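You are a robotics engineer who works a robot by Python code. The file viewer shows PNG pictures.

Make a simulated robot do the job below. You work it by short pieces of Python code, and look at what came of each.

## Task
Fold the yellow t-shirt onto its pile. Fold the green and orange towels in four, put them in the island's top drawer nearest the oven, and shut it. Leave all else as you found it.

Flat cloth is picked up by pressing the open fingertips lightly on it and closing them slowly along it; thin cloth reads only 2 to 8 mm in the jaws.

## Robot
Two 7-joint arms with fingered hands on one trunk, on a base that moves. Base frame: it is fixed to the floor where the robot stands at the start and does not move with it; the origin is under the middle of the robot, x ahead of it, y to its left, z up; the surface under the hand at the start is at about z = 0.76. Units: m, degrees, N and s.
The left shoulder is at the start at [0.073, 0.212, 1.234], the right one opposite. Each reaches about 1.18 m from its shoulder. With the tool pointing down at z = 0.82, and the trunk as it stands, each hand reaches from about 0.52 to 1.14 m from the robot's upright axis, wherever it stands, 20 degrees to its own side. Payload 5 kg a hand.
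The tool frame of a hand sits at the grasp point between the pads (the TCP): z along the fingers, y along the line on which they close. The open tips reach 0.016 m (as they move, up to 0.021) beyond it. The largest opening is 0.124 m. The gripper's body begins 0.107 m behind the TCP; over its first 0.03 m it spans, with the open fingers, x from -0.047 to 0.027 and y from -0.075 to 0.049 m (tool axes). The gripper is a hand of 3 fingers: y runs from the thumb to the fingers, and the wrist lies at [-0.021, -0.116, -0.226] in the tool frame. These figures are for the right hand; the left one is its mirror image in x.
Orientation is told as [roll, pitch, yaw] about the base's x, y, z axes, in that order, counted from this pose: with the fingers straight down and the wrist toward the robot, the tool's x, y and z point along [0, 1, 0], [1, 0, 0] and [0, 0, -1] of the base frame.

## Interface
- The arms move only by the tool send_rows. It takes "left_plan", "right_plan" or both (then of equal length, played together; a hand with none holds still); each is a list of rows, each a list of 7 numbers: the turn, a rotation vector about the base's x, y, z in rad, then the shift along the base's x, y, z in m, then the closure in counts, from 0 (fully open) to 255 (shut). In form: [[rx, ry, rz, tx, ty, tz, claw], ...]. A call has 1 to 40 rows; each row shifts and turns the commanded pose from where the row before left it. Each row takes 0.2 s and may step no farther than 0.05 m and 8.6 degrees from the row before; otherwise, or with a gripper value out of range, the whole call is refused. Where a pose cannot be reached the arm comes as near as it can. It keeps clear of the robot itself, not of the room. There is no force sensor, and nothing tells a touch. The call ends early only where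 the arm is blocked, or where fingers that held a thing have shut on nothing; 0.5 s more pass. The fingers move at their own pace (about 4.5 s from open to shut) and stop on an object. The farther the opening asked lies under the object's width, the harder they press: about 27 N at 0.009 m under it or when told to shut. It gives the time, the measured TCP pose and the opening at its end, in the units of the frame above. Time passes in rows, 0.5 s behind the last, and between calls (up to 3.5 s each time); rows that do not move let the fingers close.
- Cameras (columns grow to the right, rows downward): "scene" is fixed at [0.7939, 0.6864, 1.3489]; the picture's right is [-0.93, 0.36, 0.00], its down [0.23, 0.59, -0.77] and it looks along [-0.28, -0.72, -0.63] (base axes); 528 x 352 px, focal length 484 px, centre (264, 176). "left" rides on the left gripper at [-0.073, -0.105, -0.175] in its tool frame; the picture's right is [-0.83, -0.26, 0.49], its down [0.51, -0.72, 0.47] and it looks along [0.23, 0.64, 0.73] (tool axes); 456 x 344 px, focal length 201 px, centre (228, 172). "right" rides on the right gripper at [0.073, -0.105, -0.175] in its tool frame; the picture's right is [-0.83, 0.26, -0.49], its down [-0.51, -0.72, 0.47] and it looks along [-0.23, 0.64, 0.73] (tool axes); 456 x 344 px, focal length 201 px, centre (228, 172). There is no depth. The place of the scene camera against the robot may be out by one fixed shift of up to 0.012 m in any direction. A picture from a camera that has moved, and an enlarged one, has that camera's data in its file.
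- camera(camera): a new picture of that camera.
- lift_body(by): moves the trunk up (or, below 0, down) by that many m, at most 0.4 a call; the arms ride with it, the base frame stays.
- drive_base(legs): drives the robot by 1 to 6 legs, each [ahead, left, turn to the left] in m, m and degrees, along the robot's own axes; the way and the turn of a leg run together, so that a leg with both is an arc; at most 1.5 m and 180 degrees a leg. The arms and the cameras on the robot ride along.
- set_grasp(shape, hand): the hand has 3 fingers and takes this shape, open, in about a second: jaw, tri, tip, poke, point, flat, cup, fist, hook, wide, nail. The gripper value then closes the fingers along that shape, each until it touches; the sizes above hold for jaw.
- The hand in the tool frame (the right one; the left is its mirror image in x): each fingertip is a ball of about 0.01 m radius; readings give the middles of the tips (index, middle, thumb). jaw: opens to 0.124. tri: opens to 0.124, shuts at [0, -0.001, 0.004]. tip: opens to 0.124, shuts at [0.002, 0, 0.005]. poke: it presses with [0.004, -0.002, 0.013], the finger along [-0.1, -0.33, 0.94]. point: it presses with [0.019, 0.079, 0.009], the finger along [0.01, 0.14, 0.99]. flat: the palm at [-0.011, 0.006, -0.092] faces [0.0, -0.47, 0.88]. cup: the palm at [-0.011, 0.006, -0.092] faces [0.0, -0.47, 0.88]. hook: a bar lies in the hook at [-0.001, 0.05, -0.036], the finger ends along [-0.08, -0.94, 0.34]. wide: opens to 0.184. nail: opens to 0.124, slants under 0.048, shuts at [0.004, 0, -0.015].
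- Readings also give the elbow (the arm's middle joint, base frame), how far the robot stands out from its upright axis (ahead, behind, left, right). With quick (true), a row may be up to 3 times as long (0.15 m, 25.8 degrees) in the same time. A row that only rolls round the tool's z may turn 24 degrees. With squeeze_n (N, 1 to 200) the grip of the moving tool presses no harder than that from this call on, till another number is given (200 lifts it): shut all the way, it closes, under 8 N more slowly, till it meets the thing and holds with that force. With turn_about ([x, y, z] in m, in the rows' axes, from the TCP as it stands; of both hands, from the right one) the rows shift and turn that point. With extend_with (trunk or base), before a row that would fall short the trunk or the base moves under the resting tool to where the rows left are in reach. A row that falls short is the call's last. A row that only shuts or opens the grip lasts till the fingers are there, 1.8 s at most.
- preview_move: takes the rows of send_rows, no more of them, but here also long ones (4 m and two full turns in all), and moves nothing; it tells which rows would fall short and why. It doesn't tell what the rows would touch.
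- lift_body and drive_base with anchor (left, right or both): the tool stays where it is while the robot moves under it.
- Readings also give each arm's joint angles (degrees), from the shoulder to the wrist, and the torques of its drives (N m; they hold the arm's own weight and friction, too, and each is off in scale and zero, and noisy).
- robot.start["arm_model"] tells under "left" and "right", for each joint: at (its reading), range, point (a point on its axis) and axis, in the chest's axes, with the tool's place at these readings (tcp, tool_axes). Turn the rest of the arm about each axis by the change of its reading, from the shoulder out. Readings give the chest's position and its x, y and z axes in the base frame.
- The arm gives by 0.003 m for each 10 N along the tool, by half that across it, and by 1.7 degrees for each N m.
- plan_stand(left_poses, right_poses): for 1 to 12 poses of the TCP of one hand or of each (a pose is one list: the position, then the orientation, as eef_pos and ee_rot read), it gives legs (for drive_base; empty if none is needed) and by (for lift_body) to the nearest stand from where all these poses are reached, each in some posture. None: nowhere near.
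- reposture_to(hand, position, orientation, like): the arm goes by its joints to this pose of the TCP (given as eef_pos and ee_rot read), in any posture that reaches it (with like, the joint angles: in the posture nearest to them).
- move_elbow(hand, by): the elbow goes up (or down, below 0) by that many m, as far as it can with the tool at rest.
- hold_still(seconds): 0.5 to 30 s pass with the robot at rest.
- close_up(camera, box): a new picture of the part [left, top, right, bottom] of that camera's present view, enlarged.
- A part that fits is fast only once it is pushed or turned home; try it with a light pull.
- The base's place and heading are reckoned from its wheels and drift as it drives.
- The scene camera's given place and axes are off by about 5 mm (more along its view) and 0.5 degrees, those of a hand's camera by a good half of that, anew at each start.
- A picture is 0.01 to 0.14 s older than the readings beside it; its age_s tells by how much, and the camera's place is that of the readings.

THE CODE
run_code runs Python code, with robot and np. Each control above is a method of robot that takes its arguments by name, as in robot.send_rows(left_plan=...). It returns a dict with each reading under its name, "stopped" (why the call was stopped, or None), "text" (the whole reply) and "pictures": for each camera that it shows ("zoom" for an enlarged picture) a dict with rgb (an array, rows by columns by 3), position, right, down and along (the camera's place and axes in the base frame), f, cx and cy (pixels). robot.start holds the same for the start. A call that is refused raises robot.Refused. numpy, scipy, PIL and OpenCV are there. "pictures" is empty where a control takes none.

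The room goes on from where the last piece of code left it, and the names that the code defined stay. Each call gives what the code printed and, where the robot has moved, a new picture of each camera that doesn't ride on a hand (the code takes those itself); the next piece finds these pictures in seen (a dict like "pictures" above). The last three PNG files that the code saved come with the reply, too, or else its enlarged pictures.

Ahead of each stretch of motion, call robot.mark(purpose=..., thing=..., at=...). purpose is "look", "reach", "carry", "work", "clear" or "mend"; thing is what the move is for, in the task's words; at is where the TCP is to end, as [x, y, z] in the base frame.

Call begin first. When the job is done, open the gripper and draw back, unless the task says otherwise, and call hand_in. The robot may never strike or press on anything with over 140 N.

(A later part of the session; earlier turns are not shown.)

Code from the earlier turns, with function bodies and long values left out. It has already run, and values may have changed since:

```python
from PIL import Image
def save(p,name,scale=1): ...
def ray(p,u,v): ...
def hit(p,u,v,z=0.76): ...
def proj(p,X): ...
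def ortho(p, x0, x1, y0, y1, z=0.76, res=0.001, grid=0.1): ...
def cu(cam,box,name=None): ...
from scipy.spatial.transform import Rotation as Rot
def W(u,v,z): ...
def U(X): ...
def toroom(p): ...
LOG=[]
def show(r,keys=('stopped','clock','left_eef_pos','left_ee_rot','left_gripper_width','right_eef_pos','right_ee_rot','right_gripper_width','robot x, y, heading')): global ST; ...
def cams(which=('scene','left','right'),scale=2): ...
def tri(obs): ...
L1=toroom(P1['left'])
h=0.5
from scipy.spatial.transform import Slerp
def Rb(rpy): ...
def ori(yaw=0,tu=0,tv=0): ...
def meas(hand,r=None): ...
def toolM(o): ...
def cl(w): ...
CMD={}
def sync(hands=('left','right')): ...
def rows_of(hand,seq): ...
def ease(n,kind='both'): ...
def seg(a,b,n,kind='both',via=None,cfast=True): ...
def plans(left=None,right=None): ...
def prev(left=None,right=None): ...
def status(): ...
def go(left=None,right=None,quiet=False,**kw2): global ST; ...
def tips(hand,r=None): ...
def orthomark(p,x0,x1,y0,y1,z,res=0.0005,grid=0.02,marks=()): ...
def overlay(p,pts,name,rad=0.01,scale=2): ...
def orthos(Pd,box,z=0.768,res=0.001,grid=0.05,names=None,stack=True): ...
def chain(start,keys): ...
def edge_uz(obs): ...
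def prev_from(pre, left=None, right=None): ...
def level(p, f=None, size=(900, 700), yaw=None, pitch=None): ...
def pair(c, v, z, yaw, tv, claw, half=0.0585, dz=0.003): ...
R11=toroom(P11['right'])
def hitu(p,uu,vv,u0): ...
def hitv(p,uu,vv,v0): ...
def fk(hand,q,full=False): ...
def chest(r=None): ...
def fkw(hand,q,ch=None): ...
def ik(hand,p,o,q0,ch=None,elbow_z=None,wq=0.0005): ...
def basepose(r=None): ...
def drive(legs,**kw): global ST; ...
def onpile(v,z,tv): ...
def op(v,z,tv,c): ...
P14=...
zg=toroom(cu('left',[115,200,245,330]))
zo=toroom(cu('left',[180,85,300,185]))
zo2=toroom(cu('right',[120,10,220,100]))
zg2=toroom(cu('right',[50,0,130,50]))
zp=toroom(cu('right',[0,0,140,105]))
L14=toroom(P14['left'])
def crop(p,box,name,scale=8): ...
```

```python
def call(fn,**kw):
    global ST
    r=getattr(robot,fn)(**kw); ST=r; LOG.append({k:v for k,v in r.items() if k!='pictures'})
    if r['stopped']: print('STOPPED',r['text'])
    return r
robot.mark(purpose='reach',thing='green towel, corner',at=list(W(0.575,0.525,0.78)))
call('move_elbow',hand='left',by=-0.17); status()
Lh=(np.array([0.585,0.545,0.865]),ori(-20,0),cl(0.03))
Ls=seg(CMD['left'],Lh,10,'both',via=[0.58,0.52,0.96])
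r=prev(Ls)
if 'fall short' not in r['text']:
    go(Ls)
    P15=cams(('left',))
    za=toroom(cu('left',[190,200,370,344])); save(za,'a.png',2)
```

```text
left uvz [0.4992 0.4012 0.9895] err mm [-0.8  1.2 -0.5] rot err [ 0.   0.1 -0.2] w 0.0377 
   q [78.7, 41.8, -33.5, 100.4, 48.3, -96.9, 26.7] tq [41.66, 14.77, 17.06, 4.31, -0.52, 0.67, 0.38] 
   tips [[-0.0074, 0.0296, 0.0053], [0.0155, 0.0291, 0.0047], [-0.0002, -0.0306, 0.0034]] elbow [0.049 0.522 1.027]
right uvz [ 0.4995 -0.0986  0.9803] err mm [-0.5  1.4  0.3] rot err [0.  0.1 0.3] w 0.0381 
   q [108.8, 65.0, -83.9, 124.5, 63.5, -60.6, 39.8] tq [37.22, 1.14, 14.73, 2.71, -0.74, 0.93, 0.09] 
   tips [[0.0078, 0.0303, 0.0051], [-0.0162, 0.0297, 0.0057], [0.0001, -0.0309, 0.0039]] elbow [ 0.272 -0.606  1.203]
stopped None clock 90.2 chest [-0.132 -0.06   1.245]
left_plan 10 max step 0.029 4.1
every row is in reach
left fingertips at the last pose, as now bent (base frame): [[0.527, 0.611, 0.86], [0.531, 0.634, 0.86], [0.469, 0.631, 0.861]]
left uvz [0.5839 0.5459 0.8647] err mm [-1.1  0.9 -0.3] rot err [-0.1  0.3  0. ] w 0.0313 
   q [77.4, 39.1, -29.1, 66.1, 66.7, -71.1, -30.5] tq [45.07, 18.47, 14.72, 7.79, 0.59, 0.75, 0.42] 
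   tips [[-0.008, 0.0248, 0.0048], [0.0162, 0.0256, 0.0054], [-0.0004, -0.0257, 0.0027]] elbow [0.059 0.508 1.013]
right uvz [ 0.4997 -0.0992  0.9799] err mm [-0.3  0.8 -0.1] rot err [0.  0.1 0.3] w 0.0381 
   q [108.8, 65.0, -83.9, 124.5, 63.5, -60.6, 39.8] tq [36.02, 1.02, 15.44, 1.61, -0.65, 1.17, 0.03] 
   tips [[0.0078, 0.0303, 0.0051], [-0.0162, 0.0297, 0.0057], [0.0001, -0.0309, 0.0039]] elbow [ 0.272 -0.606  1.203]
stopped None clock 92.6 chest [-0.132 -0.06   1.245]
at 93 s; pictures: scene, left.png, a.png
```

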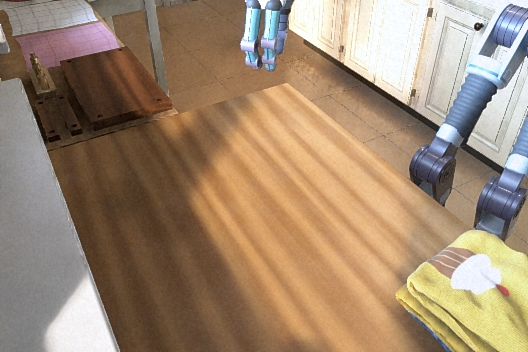

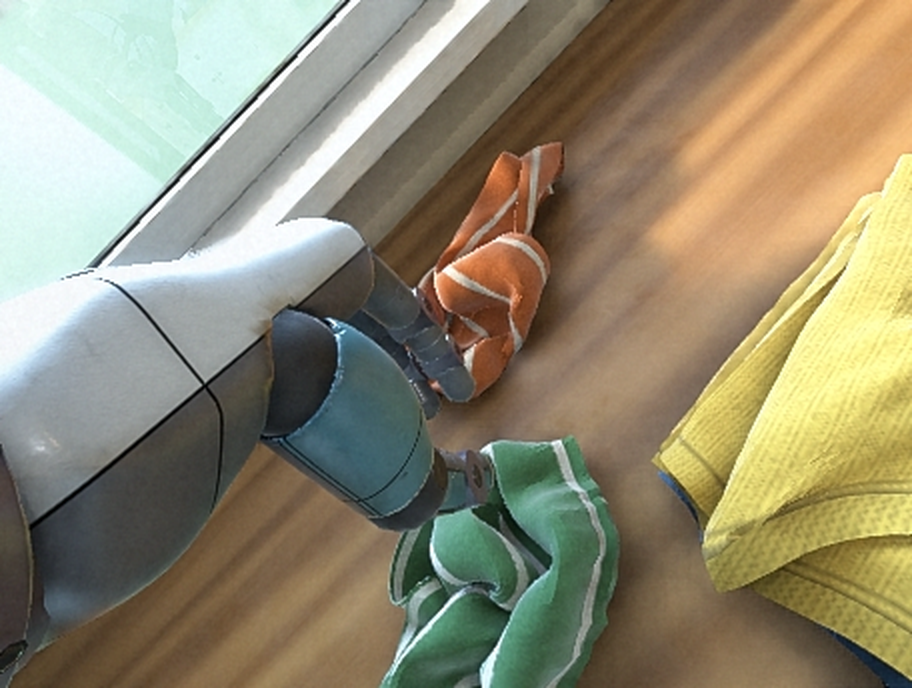

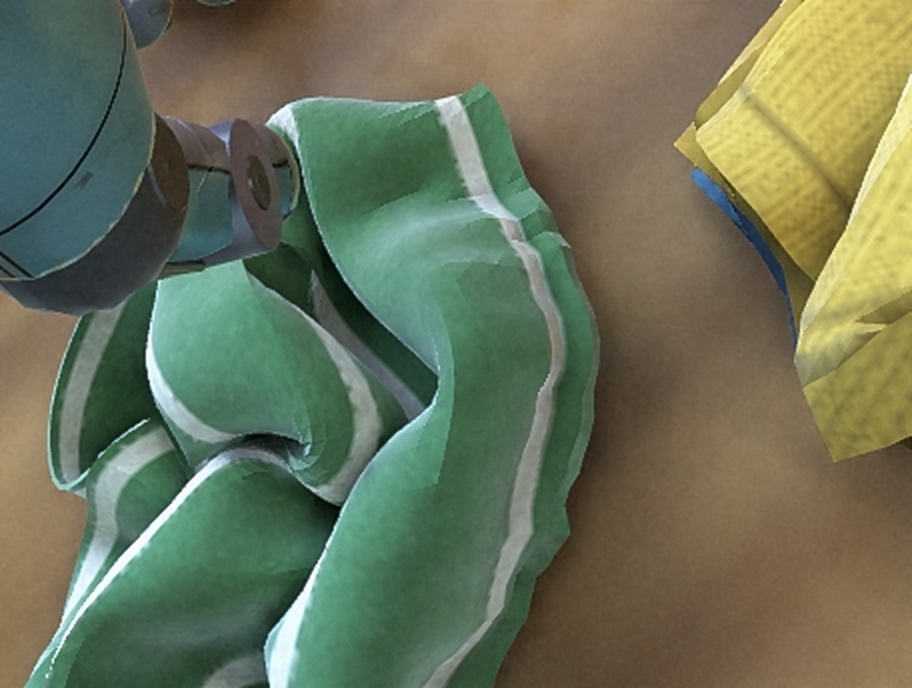

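```python
zo3=toroom(cu('left',[195,60,300,210])); save(zo3,'c.png',2)
print('A',tri([(zg,695*h,57*h),(za,487*h,87*h)]),tri([(zg2,678*h,385*h),(za,487*h,87*h)]))
print('stripe end',tri([(zg,667*h,54*h),(za,446*h,98*h)]),tri([(zg2,683*h,365*h),(za,446*h,98*h)]))
print('tongue far',tri([(zg2,783*h,300*h),(za,285*h,108*h)]))
print('shirt collar',tri([(zg2,72*h,63*h),(za,835*h,461*h)]))
Image.fromarray(ortho(za,0.46,0.66,0.44,0.68,z=0.775,res=0.0004,grid=0.02)).save('a.png')
```

```text
A (array([0.5715111 , 0.50385132, 0.7772309 ]), [[0.6, 1.0], [-1.6, -1.1]]) (array([0.57374521, 0.5033576 , 0.76585379]), [[3.0, -0.4], [1.7, 1.7]])
stripe end (array([0.57532015, 0.51397574, 0.78269908]), [[0.5, 0.9], [-1.4, -0.9]]) (array([0.57927846, 0.51393819, 0.76489909]), [[5.9, -0.9], [3.3, 3.5]])
tongue far (array([0.61472624, 0.55188426, 0.76410864]), [[7.3, -2.0], [4.2, 4.4]])
shirt collar (array([0.46372153, 0.51278035, 0.80167845]), [[2.5, 0.6], [1.7, 1.9]])
at 93 s; pictures: c.png, a.png
```

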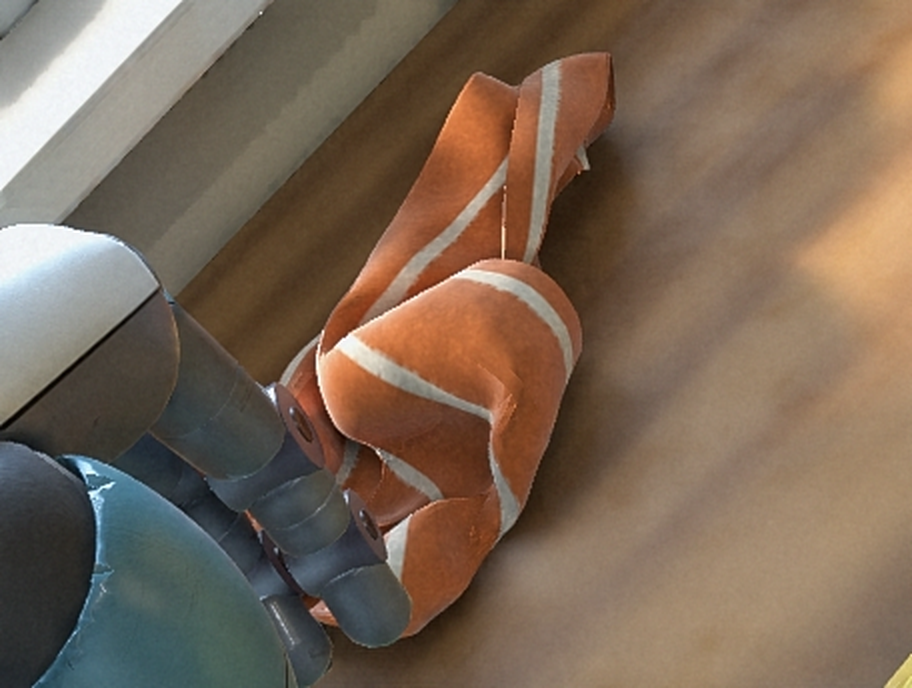

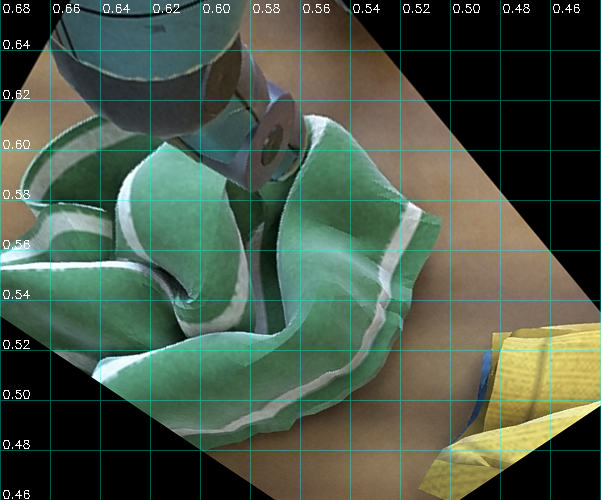

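```python
def dirv(yaw): return np.array([np.cos(np.radians(yaw)),np.sin(np.radians(yaw)),0])
Lg=(np.array([0.577,0.521,0.7795]),ori(-35),cl(0.025))
Ls=seg(CMD['left'],Lg,8,'both',via=[0.577,0.521,0.83])
go(Ls)
z=cu('left',[190,160,330,280]); save(z,'a.png',2)
```

```text
left uvz [0.5762 0.5216 0.7808] err mm [-0.8  0.6  1.3] rot err [ 0.1 -0.1  0.1] w 0.0264 
   q [75.0, 35.5, -29.5, 58.8, 73.0, -70.8, -50.9] tq [43.43, 16.93, 12.23, 7.28, 0.76, 0.23, 0.4] 
   tips [[-0.0078, 0.0228, 0.0053], [0.0155, 0.0218, 0.0047], [-0.0003, -0.0233, 0.0027]] elbow [0.068 0.484 0.988]
right uvz [ 0.4993 -0.0993  0.9801] err mm [-0.7  0.7  0.1] rot err [0.  0.1 0.3] w 0.0381 
   q [108.8, 65.0, -83.9, 124.5, 63.5, -60.6, 39.8] tq [36.31, 1.92, 14.54, 1.96, -0.77, 1.02, -0.03] 
   tips [[0.0078, 0.0303, 0.0051], [-0.0162, 0.0297, 0.0057], [0.0001, -0.0309, 0.0039]] elbow [ 0.271 -0.605  1.204]
stopped None clock 94.7 chest [-0.133 -0.061  1.245]
at 95 s; pictures: scene, a.png
```

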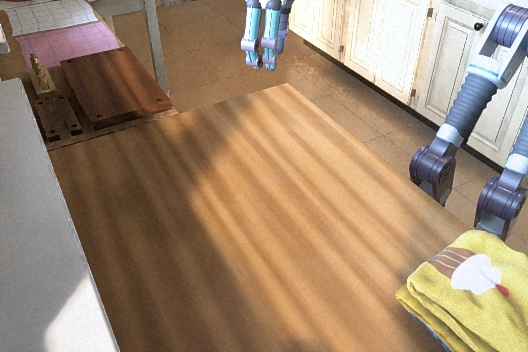

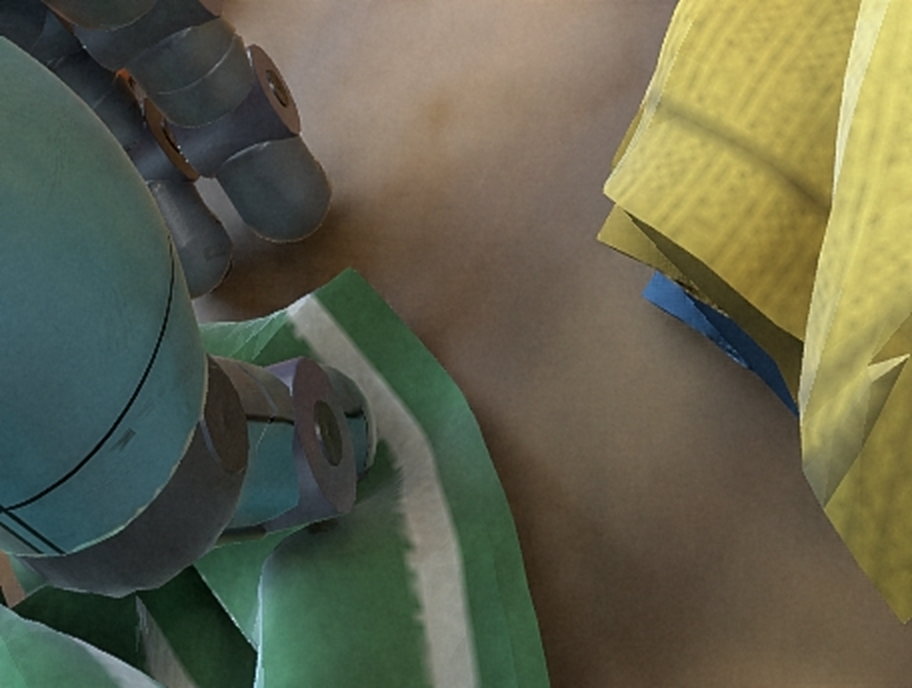

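```python
Lc=(CMD['left'][0]-0.014*dirv(-35)+[0,0,-0.0005],ori(-35),255)
Ls=seg(CMD['left'],Lc,6,'lin',cfast=False)+[Lc,Lc]
go(Ls)
z=cu('left',[190,160,330,280]); save(z,'a.png',2)
```

```text
left uvz [0.5652 0.5298 0.7799] err mm [-0.3  0.7  0.9] rot err [ 0.1 -0.1  0.2] w 0.0039 
   q [74.3, 37.2, -30.1, 60.0, 74.6, -70.4, -50.8] tq [43.27, 19.0, 13.41, 7.03, 0.63, 0.36, 0.3] 
   tips [[-0.0086, 0.0111, 0.0042], [0.0148, 0.0076, 0.0026], [0.0006, -0.0061, 0.0017]] elbow [0.056 0.493 0.989]
right uvz [ 0.4994 -0.0992  0.98  ] err mm [-0.6  0.8  0. ] rot err [0.  0.1 0.3] w 0.0381 
   q [108.8, 65.1, -83.8, 124.6, 63.5, -60.6, 39.8] tq [36.06, 1.39, 15.29, 2.05, -0.78, 0.93, 0.02] 
   tips [[0.0078, 0.0303, 0.0051], [-0.0162, 0.0297, 0.0057], [0.0001, -0.0309, 0.0039]] elbow [ 0.271 -0.606  1.203]
stopped None clock 97.0 chest [-0.133 -0.061  1.244]
at 97 s; pictures: scene, a.png
```

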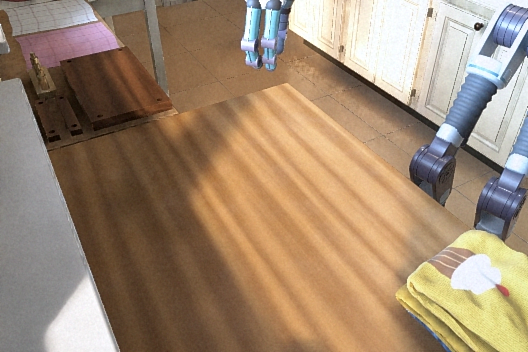

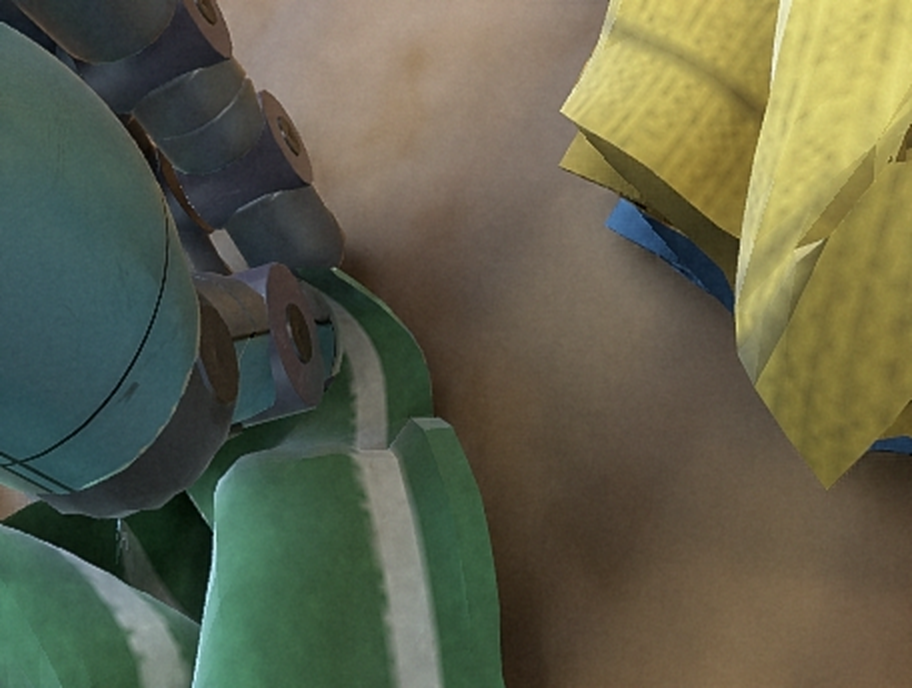

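```python
k1=(np.array([0.555,0.56,1.24]),ori(20,0)*ori(0,35),255)
k2=(np.array([0.60,0.10,1.30]),ori(-15,0)*ori(0,45),255)
Ls=seg(CMD['left'],k1,15,'in',via=[0.545,0.585,0.98])+seg(k1,k2,15,'out',via=[[0.56,0.545,1.36],[0.60,0.36,1.36]])
Rh=(np.array([0.56,-0.18,0.98]),ori(0,0,55),cl(0.045))
Rs=[CMD['right']]*14+seg(CMD['right'],Rh,16,'both')
r=prev(Ls,Rs)
if 'fall short' not in r['text']:
    robot.mark(purpose='carry',thing='green towel, let it hang over the free table',at=list(W(*k2[0])))
    go(Ls,Rs)
    P16=cams()
```

```text
left_plan 30 max step 0.054 6.7
right_plan 30 max step 0.008 5.5
every row is in reach
left fingertips at the last pose, as now bent (base frame): [[0.588, 0.177, 1.305], [0.588, 0.2, 1.303], [0.576, 0.187, 1.294]]
right fingertips at the last pose, as now bent (base frame): [[0.608, -0.084, 0.983], [0.61, -0.097, 0.964], [0.549, -0.098, 0.977]]
Traceback (most recent call last):
  File "code46", line 10, in <module>
    go(Ls,Rs)
    ~~^^^^^^^
  File "code7", line 64, in go
    r=robot.send_rows(**kw,**kw2); ST=r; LOG.append({k:v for k,v in r.items() if k!='pictures'})
Refused: row 14 steps farther than a row can; nothing moved
at 97 s; pictures: scene
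```

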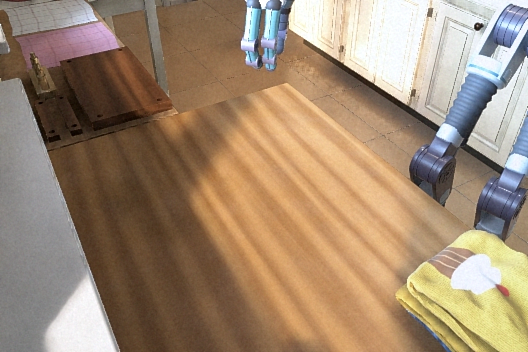

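```python
from scipy.interpolate import PchipInterpolator
def path(start,wps,n=None,v=0.035,w=7.0,ramp=(0.2,0.25)):
    """smooth path through waypoints (pos,ori,claw); claw of a waypoint holds on the way to it"""
    ks=[start]+[(np.array(k[0],float),k[1],k[2]) for k in wps]
    d=[max(np.linalg.norm(b[0]-a[0])/v,np.degrees((b[1]*a[1].inv()).magnitude())/w,1e-3) for a,b in zip(ks,ks[1:])]
    s=np.r_[0,np.cumsum(d)]
    Pp=PchipInterpolator(s,np.array([k[0] for k in ks])); sl=Slerp(s,Rot.concatenate([k[1] for k in ks]))
    ss=np.linspace(0,s[-1],400); pp=Pp(ss); oo=sl(ss)
    dd=np.maximum(np.linalg.norm(np.diff(pp,axis=0),axis=1)/v,np.degrees((oo[1:]*oo[:-1].inv()).magnitude())/w)+1e-9
    cum=np.r_[0,np.cumsum(dd)]
    tt=np.linspace(0,1,400); sp=np.minimum(1,np.minimum(0.25+0.75*tt/max(ramp[0],1e-6),0.2+0.8*(1-tt)/max(ramp[1],1e-6))); pr=np.r_[0,np.cumsum((sp[1:]+sp[:-1])/2)]; mean=pr[-1]/399; pr/=pr[-1]
    if n is None: n=max(1,int(np.ceil(cum[-1]/mean)))
    out=[]
    for i in range(1,n+1):
        si=min(np.interp(np.interp(i/n,tt,pr)*cum[-1],cum,ss),s[-1])
        j=min(max(np.searchsorted(s,si-1e-9),1),len(ks)-1)
        out.append((Pp(si),sl(si),ks[j][2]))
    out[-1]=ks[-1]
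    return out
def run(left=None,right=None,mark=None,**kw):
    r=prev(left,right)
    if 'fall short' in r['text']: print('NOT RUN'); return False
    if mark: robot.mark(purpose=mark[0],thing=mark[1],at=[float(x) for x in W(*mark[2])])
    go(left,right,**kw); return True
Ls=path(CMD['left'],[([0.555,0.57,0.98],ori(-10)*ori(0,12),255),([0.56,0.555,1.24],ori(15)*ori(0,35),255),([0.585,0.40,1.335],ori(5)*ori(0,45),255),k2],v=0.038)
n=len(Ls); Rs=path(CMD['right'],[Rh],n=16); Rs=[CMD['right']]*(n-16)+Rs
if run(Ls,Rs,mark=('carry','green towel, let it hang over the free table',k2[0])):
    P16=cams()
```

```text
left_plan 31 max step 0.038 5.4
right_plan 31 max step 0.008 5.1
every row is in reach
left fingertips at the last pose, as now bent (base frame): [[0.588, 0.176, 1.305], [0.588, 0.2, 1.304], [0.576, 0.186, 1.294]]
right fingertips at the last pose, as now bent (base frame): [[0.608, -0.083, 0.983], [0.61, -0.097, 0.964], [0.549, -0.097, 0.977]]
left uvz [0.5991 0.1006 1.2993] err mm [-0.9  0.6 -0.7] rot err [ 0.1 -0.1  0. ] w 0.0015 
   q [88.5, 21.4, -32.4, 114.3, 30.9, -69.0, 27.2] tq [43.57, 5.4, 14.82, 1.83, -0.83, 1.77, 0.42] 
   tips [[-0.0073, 0.0094, 0.0036], [0.0148, 0.0076, 0.0026], [0.0006, -0.0061, 0.0017]] elbow [0.187 0.407 1.042]
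right uvz [ 0.5601 -0.1783  0.9796] err mm [ 0.1  1.7 -0.4] rot err [-0.2 -0.2  0.2] w 0.0425 
   q [89.0, 82.0, -77.8, 117.8, 65.1, -15.4, 82.0] tq [27.64, 10.73, 14.64, 4.52, -0.12, 1.51, -0.05] 
   tips [[0.0081, 0.0318, 0.005], [-0.0162, 0.0318, 0.0054], [0.0004, -0.0326, 0.0041]] elbow [ 0.149 -0.69   1.193]
stopped None clock 103.8 chest [-0.132 -0.06   1.244]
at 105 s; pictures: scene, scene.png, left.png, right.png
```

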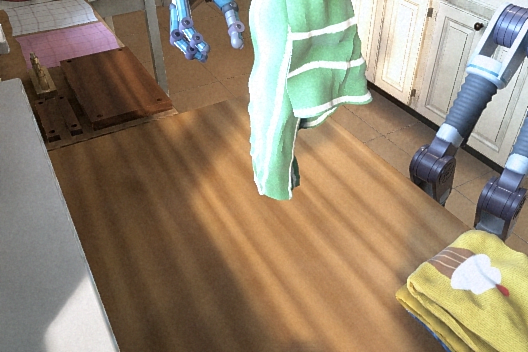

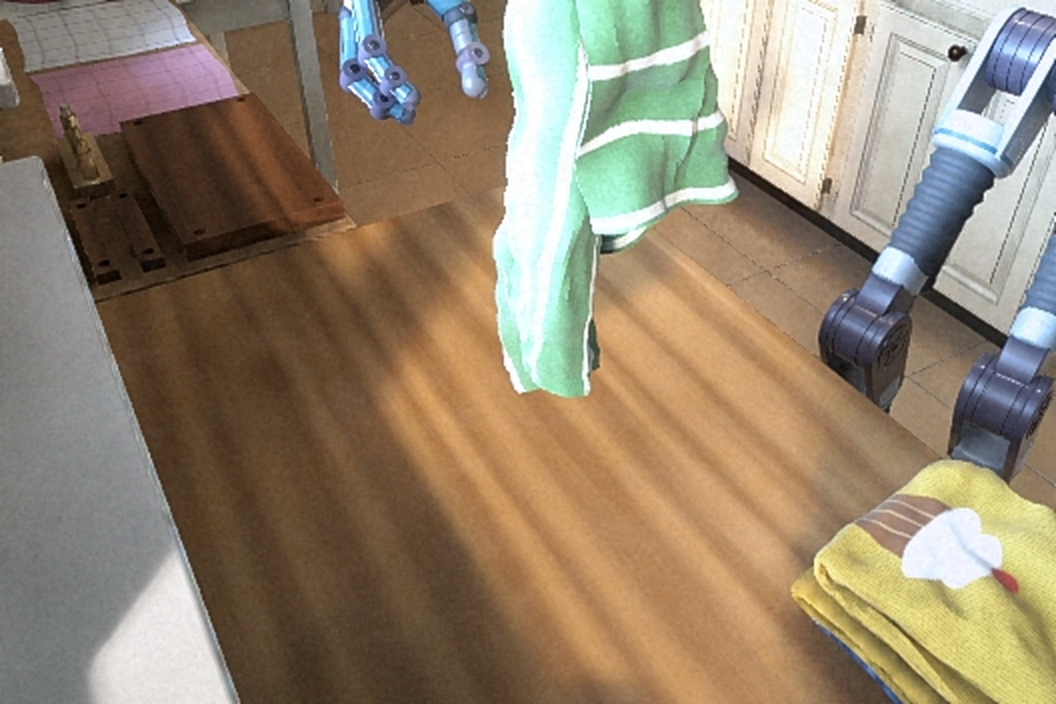

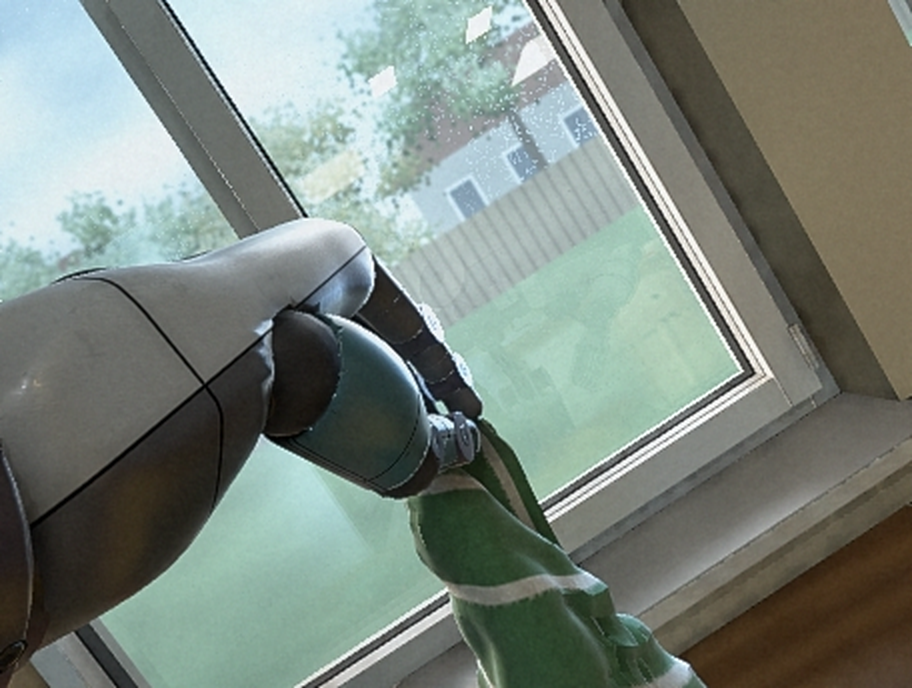

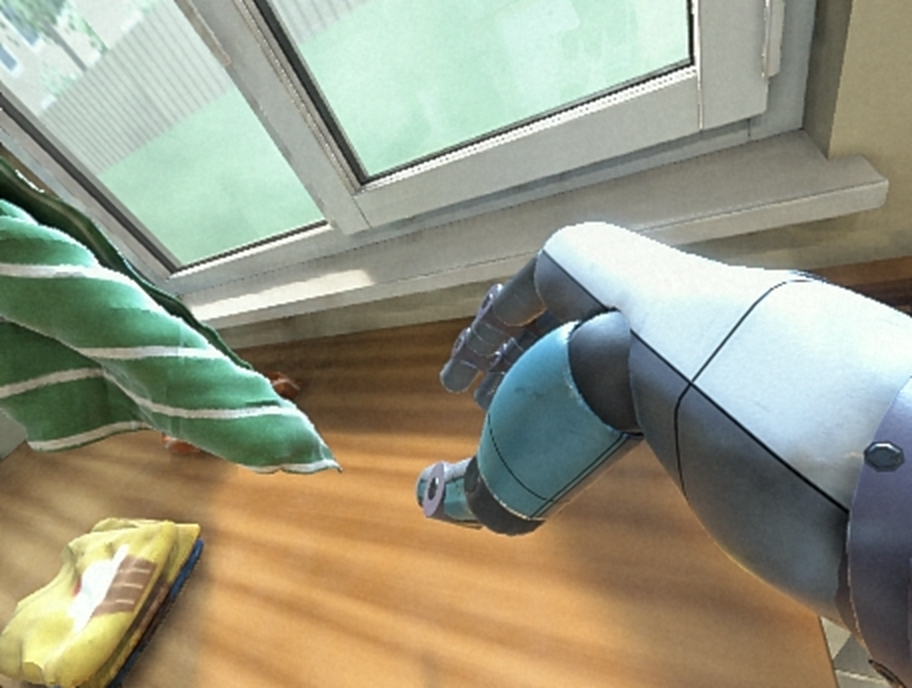

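```python
zs=toroom(cu('scene',[170,0,440,210])); save(zs,'a.png',2)
zr=toroom(cu('right',[0,60,220,250])); save(zr,'b.png',2)
lv=level(zr,f=800,size=(800,900),yaw=70,pitch=-10); save(lv,'c.png')
```

```text
at 107 s; pictures: a.png, b.png, c.png
```

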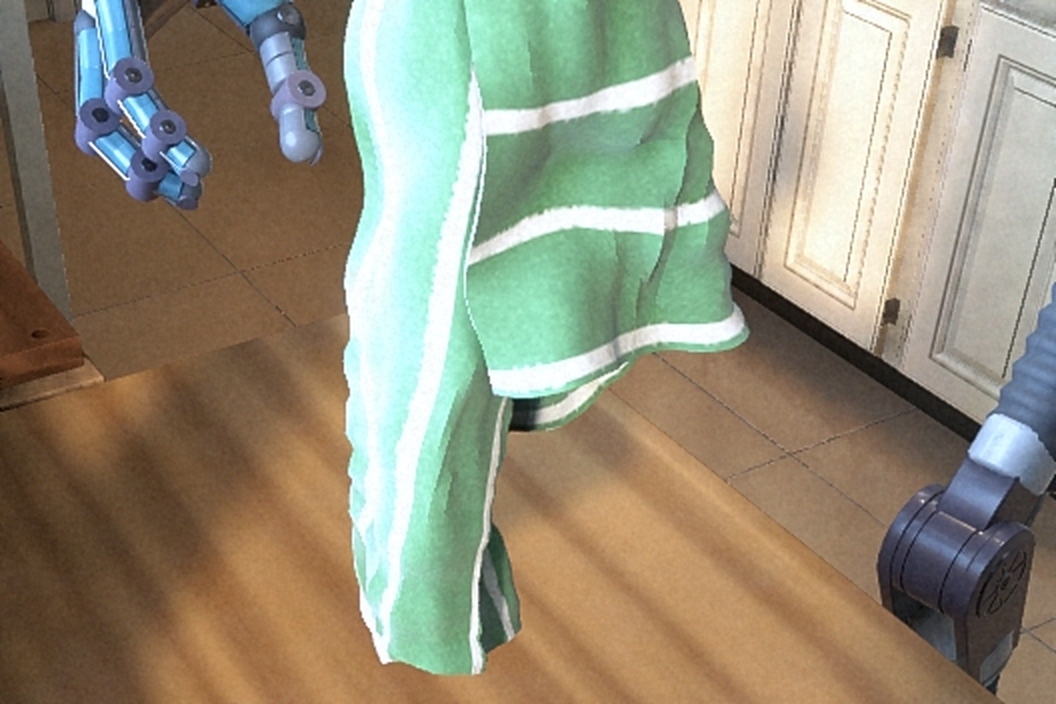

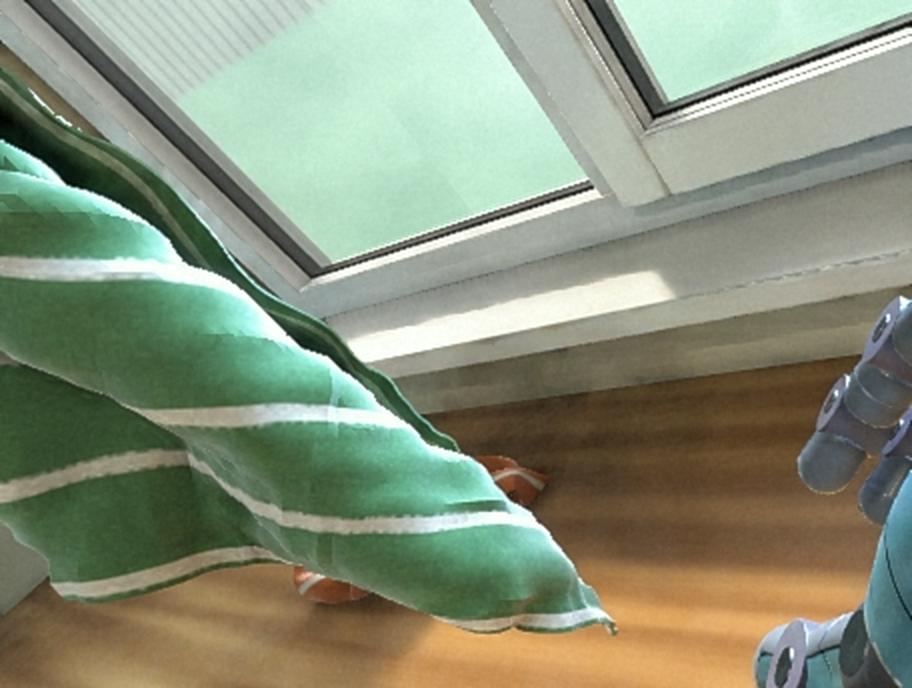

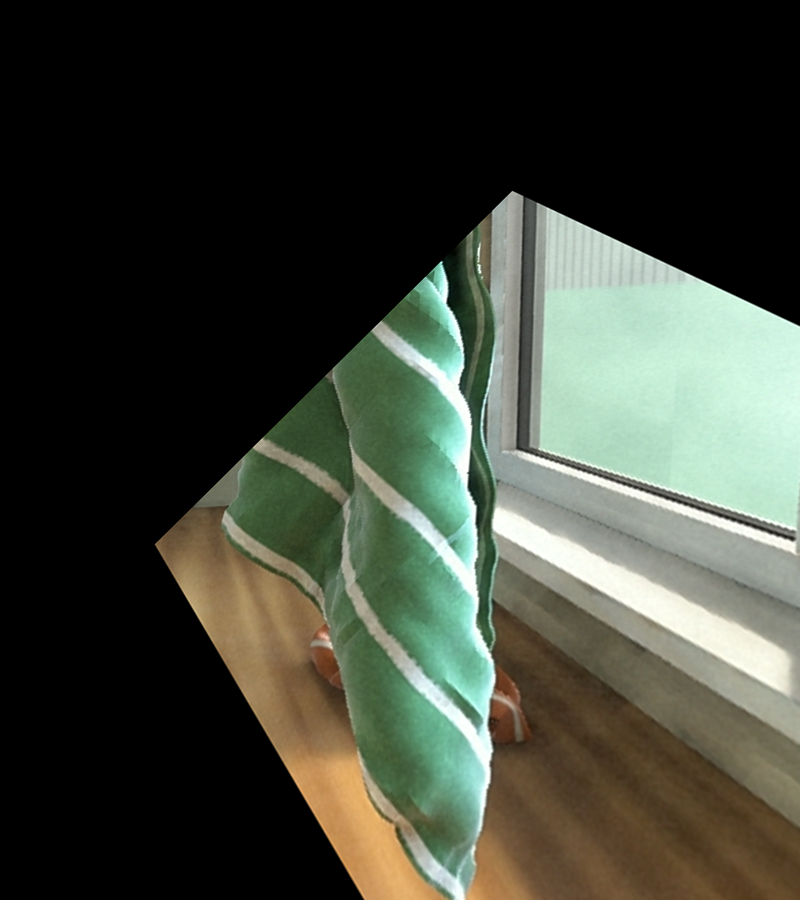

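```python
print('fold',tri([(zs,745*h,338*h),(zr,58*h,596*h)]))
for uv in [(510,642),(480,672),(388,663),(520,625)]:
    print('D?',uv,tri([(zs,uv[0]*h,uv[1]*h),(zr,615*h,632*h)]))
for uv in [(352,530),(347,355),(345,290),(362,600)]:
    print('B?',uv,tri([(zs,uv[0]*h,uv[1]*h),(zr,457*h,447*h)]))
for v_ in(0.10,0.13,0.16): print('C',hitv(zs,493*h,397*h,v_).round(3),'B',hitv(zs,352*h,530*h,v_-0.03).round(3))
z=cu('scene',[235,100,335,205]); z['rgb']=(255*(z['rgb']/255.)**2.2).astype(np.uint8); save(z,'a.png',2)
zl=toroom(cu('left',[180,190,400,344])); zl['rgb']=(255*(zl['rgb']/255.)**0.6).astype(np.uint8); save(zl,'b.png',2)
```

```text
fold (array([0.50599122, 0.15865605, 1.02769928]), [[-4.4, 3.1], [-6.8, 1.7]])
D? (510, 642) (array([0.57720911, 0.06570598, 0.83236904]), [[-34.0, 2.5], [-22.7, 20.0]])
D? (480, 672) (array([0.58784792, 0.07081355, 0.82252838]), [[-26.0, 1.9], [-16.5, 15.1]])
D? (388, 663) (array([0.60457095, 0.0550118 , 0.8253456 ]), [[-3.2, 0.3], [-1.9, 2.0]])
D? (520, 625) (array([0.57252708, 0.0617924 , 0.83791813]), [[-36.7, 2.8], [-25.2, 21.9]])
B? (352, 530) (array([0.64728728, 0.10317804, 0.9539379 ]), [[-3.2, 0.1], [-1.9, 1.6]])
B? (347, 355) (array([0.61182069, 0.03351249, 0.98805069]), [[-3.0, 0.1], [-2.3, 1.9]])
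B? (345, 290) (array([0.59757646, 0.00546464, 1.00177726]), [[-2.9, 0.1], [-2.5, 2.1]])
B? (362, 600) (array([0.65904276, 0.12973177, 0.94132391]), [[-5.3, 0.2], [-2.8, 2.4]])
C [0.577 0.1   0.993] B [0.627 0.07  0.924]
C [0.597 0.13  1.016] B [0.643 0.1   0.95 ]
C [0.617 0.16  1.039] B [0.658 0.13  0.976]
at 107 s; pictures: a.png, b.png
```

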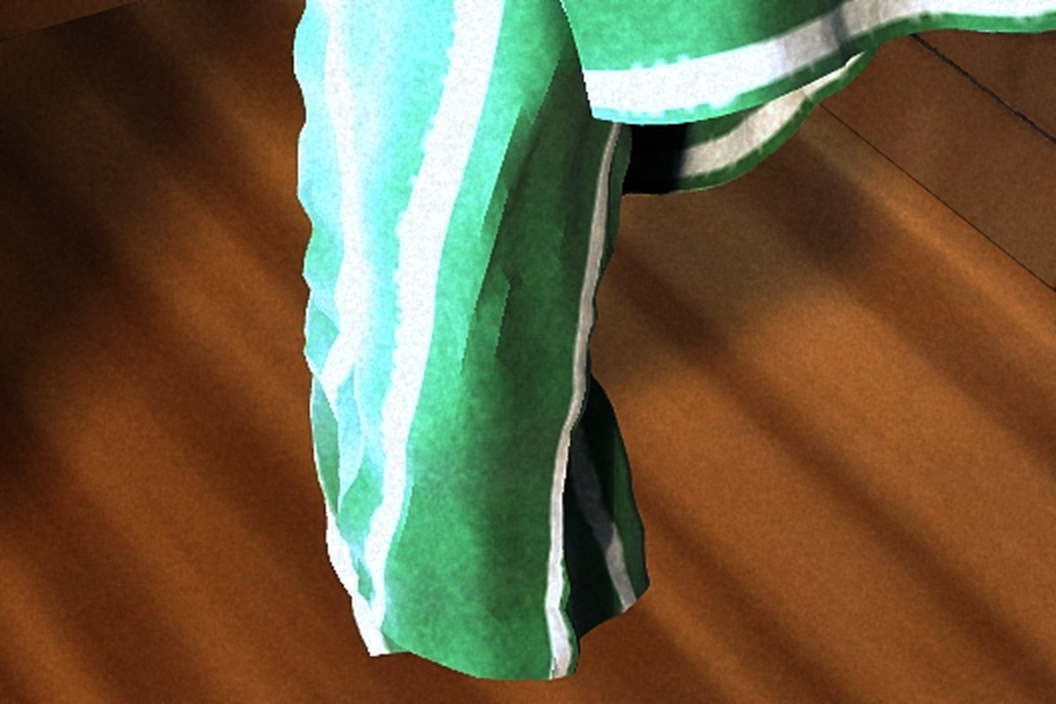

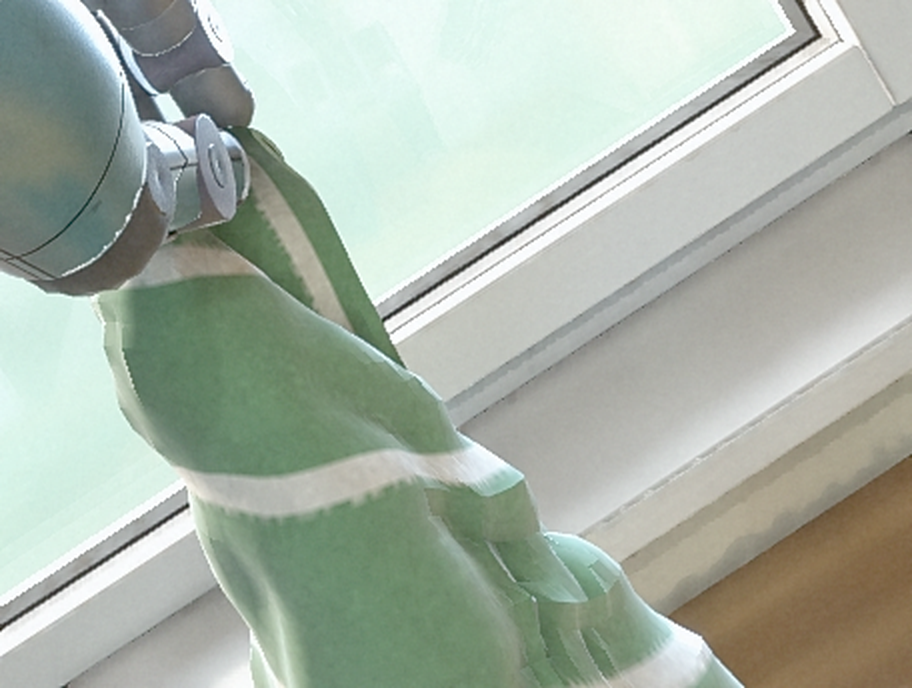

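```python
k3=(np.array([0.60,0.10,1.31]),ori(-72,0)*ori(0,45),255)
Ls=path(CMD['left'],[k3],w=6.5)
if run(Ls,None,mark=('work','green towel, turn its next corner to the right hand',k3[0])):
    zs=toroom(cu('scene',[170,0,440,210])); zs['rgb']=(255*(zs['rgb']/255.)**1.8).astype(np.uint8); save(zs,'a.png',2)
    zr=toroom(cu('right',[0,70,220,260])); save(zr,'b.png',2)
    lv=level(zr,f=900,size=(700,900),yaw=70,pitch=-18); save(lv,'c.png')
```

```text
left_plan 11 max step 0.001 6.3
every row is in reach
left fingertips at the last pose, as now bent (base frame): [[0.575, 0.174, 1.314], [0.595, 0.185, 1.314], [0.577, 0.188, 1.304]]
left uvz [0.5991 0.1007 1.3102] err mm [-0.9  0.7  0.2] rot err [-0.  -0.2  0.1] w 0.0003 
   q [95.2, 17.8, -24.6, 79.5, 105.5, -74.5, -38.5] tq [51.65, 5.98, 12.24, 5.82, 1.13, 1.46, 0.5] 
   tips [[-0.0078, 0.0089, 0.0045], [0.0162, 0.0073, 0.003], [0.0011, -0.0061, 0.0018]] elbow [0.22  0.389 1.09 ]
right uvz [ 0.5602 -0.1787  0.9795] err mm [ 0.2  1.3 -0.5] rot err [-0.2 -0.2  0.2] w 0.0425 
   q [89.0, 82.0, -77.9, 117.8, 65.3, -15.4, 81.8] tq [28.41, 9.78, 15.41, 4.2, 0.0, 1.61, -0.11] 
   tips [[0.0081, 0.0318, 0.005], [-0.0162, 0.0318, 0.0054], [0.0004, -0.0326, 0.0041]] elbow [ 0.149 -0.69   1.193]
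stopped None clock 110.1 chest [-0.132 -0.06   1.244]
at 111 s; pictures: scene, a.png, b.png, c.png
```

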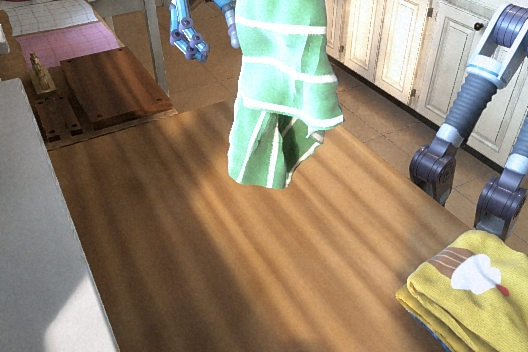

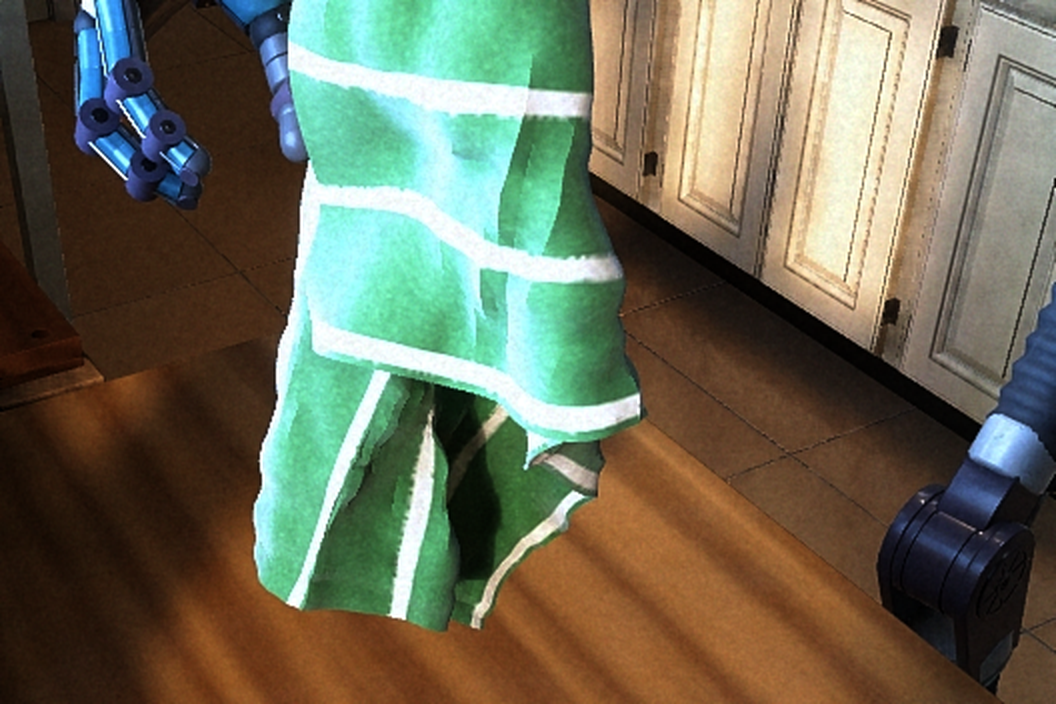

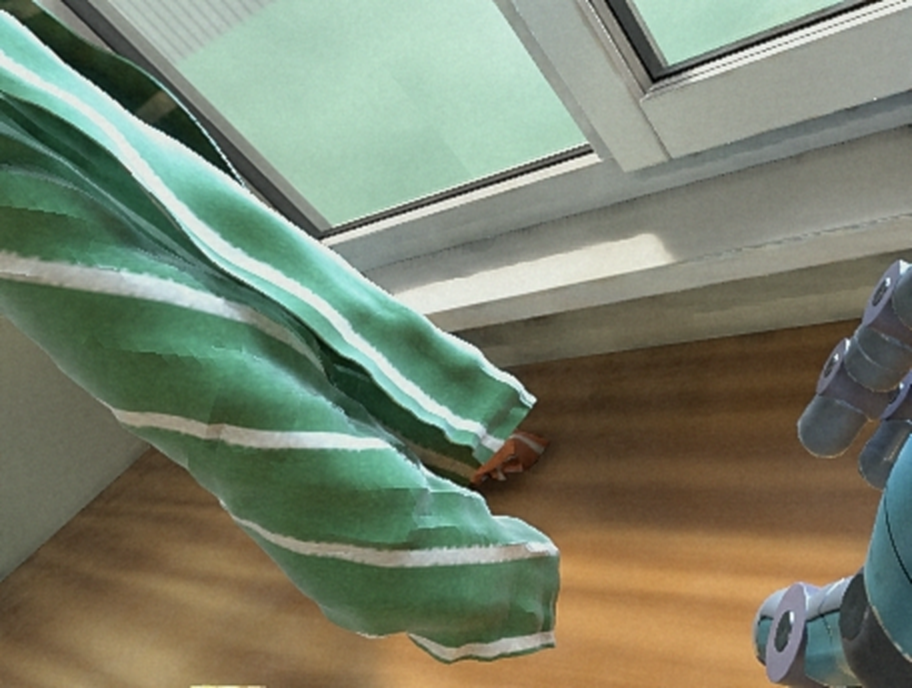

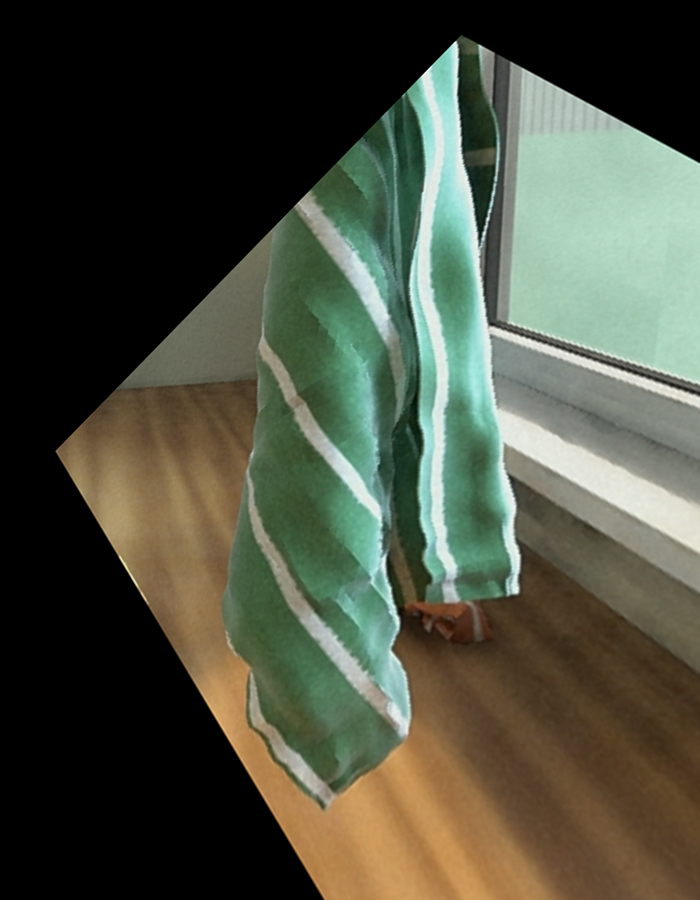

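```python
zs=toroom(cu('scene',[210,100,345,200])); zs['rgb']=(255*(zs['rgb']/255.)**1.5).astype(np.uint8); save(zs,'a.png',2)
zr=toroom(cu('right',[80,150,190,260])); save(zr,'b.png',2)
```

```text
at 111 s; pictures: a.png, b.png
```

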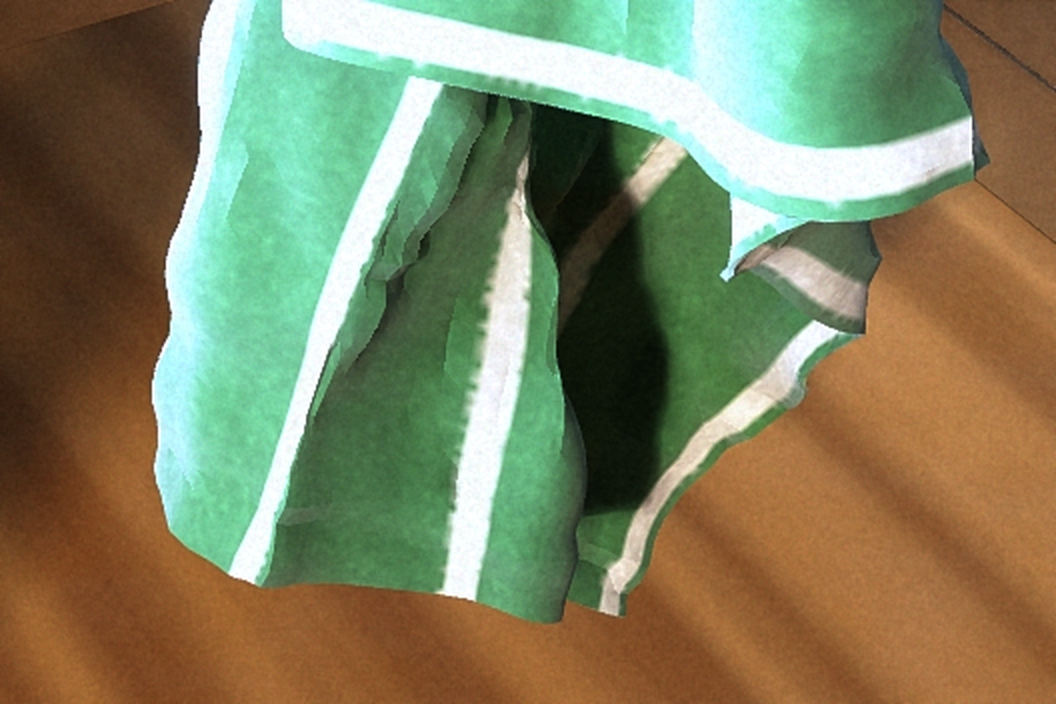

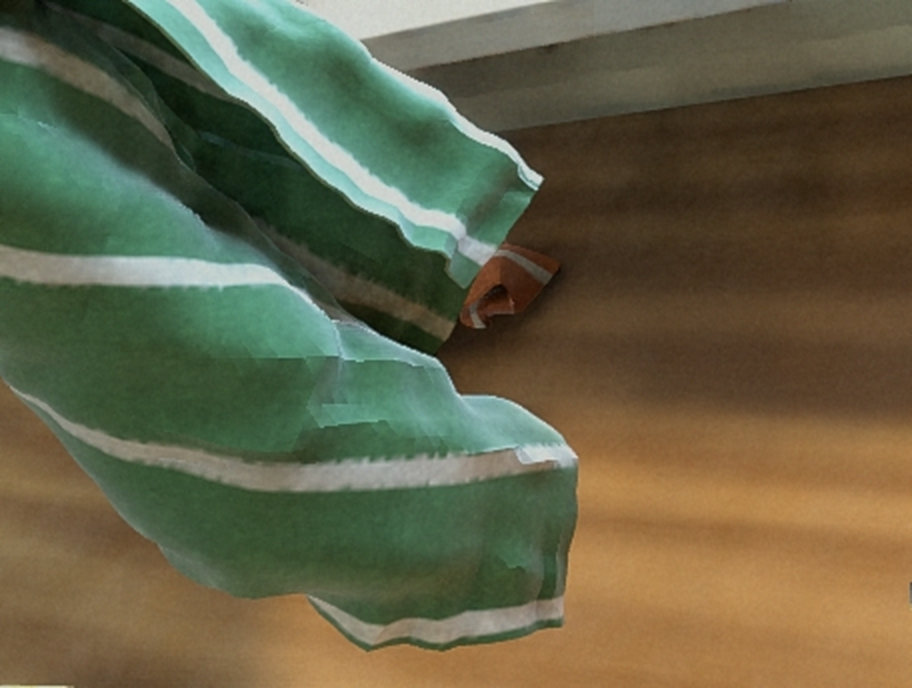

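```python
S2,e=tri([(zs,243*h,578*h),(zr,535*h,180*h)]); print('stripe2',S2.round(3),e)
S3,e=tri([(zs,458*h,597*h),(zr,447*h,335*h)]); print('stripe3',S3.round(3),e,np.linalg.norm(S3-S2))
D,e=tri([(zs,624*h,614*h),(zr,563*h,627*h)]); print('D',D.round(3),e)
for t in np.arange(0.38,0.53,0.015):
    X=zr['position']+t*ray(zr,465*h,289*h); X1=zr['position']+t*ray(zr,487*h,257*h)
    print(round(t,3),X.round(3),'dist to s2',np.linalg.norm(X-S2).round(3),'from TCP',np.linalg.norm(X-meas('left')[0]).round(3),'scene px',(proj(zs,X)*2).round(0))
```

```text
stripe2 [0.679 0.1   0.923] [[-27.9, -1.9], [-11.0, 11.1]]
stripe3 [0.63  0.114 0.907] [[-7.6, 0.7], [-3.7, 3.0]] 0.053460670727717104
D [0.561 0.068 0.839] [[-8.0, 1.5], [-4.8, 4.2]]
0.38 [0.605 0.022 0.964] dist to s2 0.115 from TCP 0.355 scene px [335. 106.]
0.395 [0.611 0.034 0.958] dist to s2 0.101 from TCP 0.359 scene px [337. 168.]
0.41 [0.617 0.046 0.951] dist to s2 0.087 from TCP 0.364 scene px [339. 232.]
0.425 [0.623 0.058 0.944] dist to s2 0.073 from TCP 0.37 scene px [342. 297.]
0.44 [0.628 0.07  0.937] dist to s2 0.061 from TCP 0.376 scene px [344. 363.]
0.455 [0.634 0.082 0.93 ] dist to s2 0.049 from TCP 0.383 scene px [347. 430.]
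0.47 [0.64  0.093 0.923] dist to s2 0.04 from TCP 0.39 scene px [350. 498.]
0.485 [0.646 0.105 0.916] dist to s2 0.034 from TCP 0.397 scene px [352. 567.]
0.5 [0.652 0.117 0.909] dist to s2 0.036 from TCP 0.405 scene px [355. 638.]
0.515 [0.658 0.129 0.902] dist to s2 0.042 from TCP 0.414 scene px [358. 709.]
0.53 [0.664 0.141 0.895] dist to s2 0.053 from TCP 0.422 scene px [360. 782.]
at 111 s; pictures: none, as the robot has not moved
```

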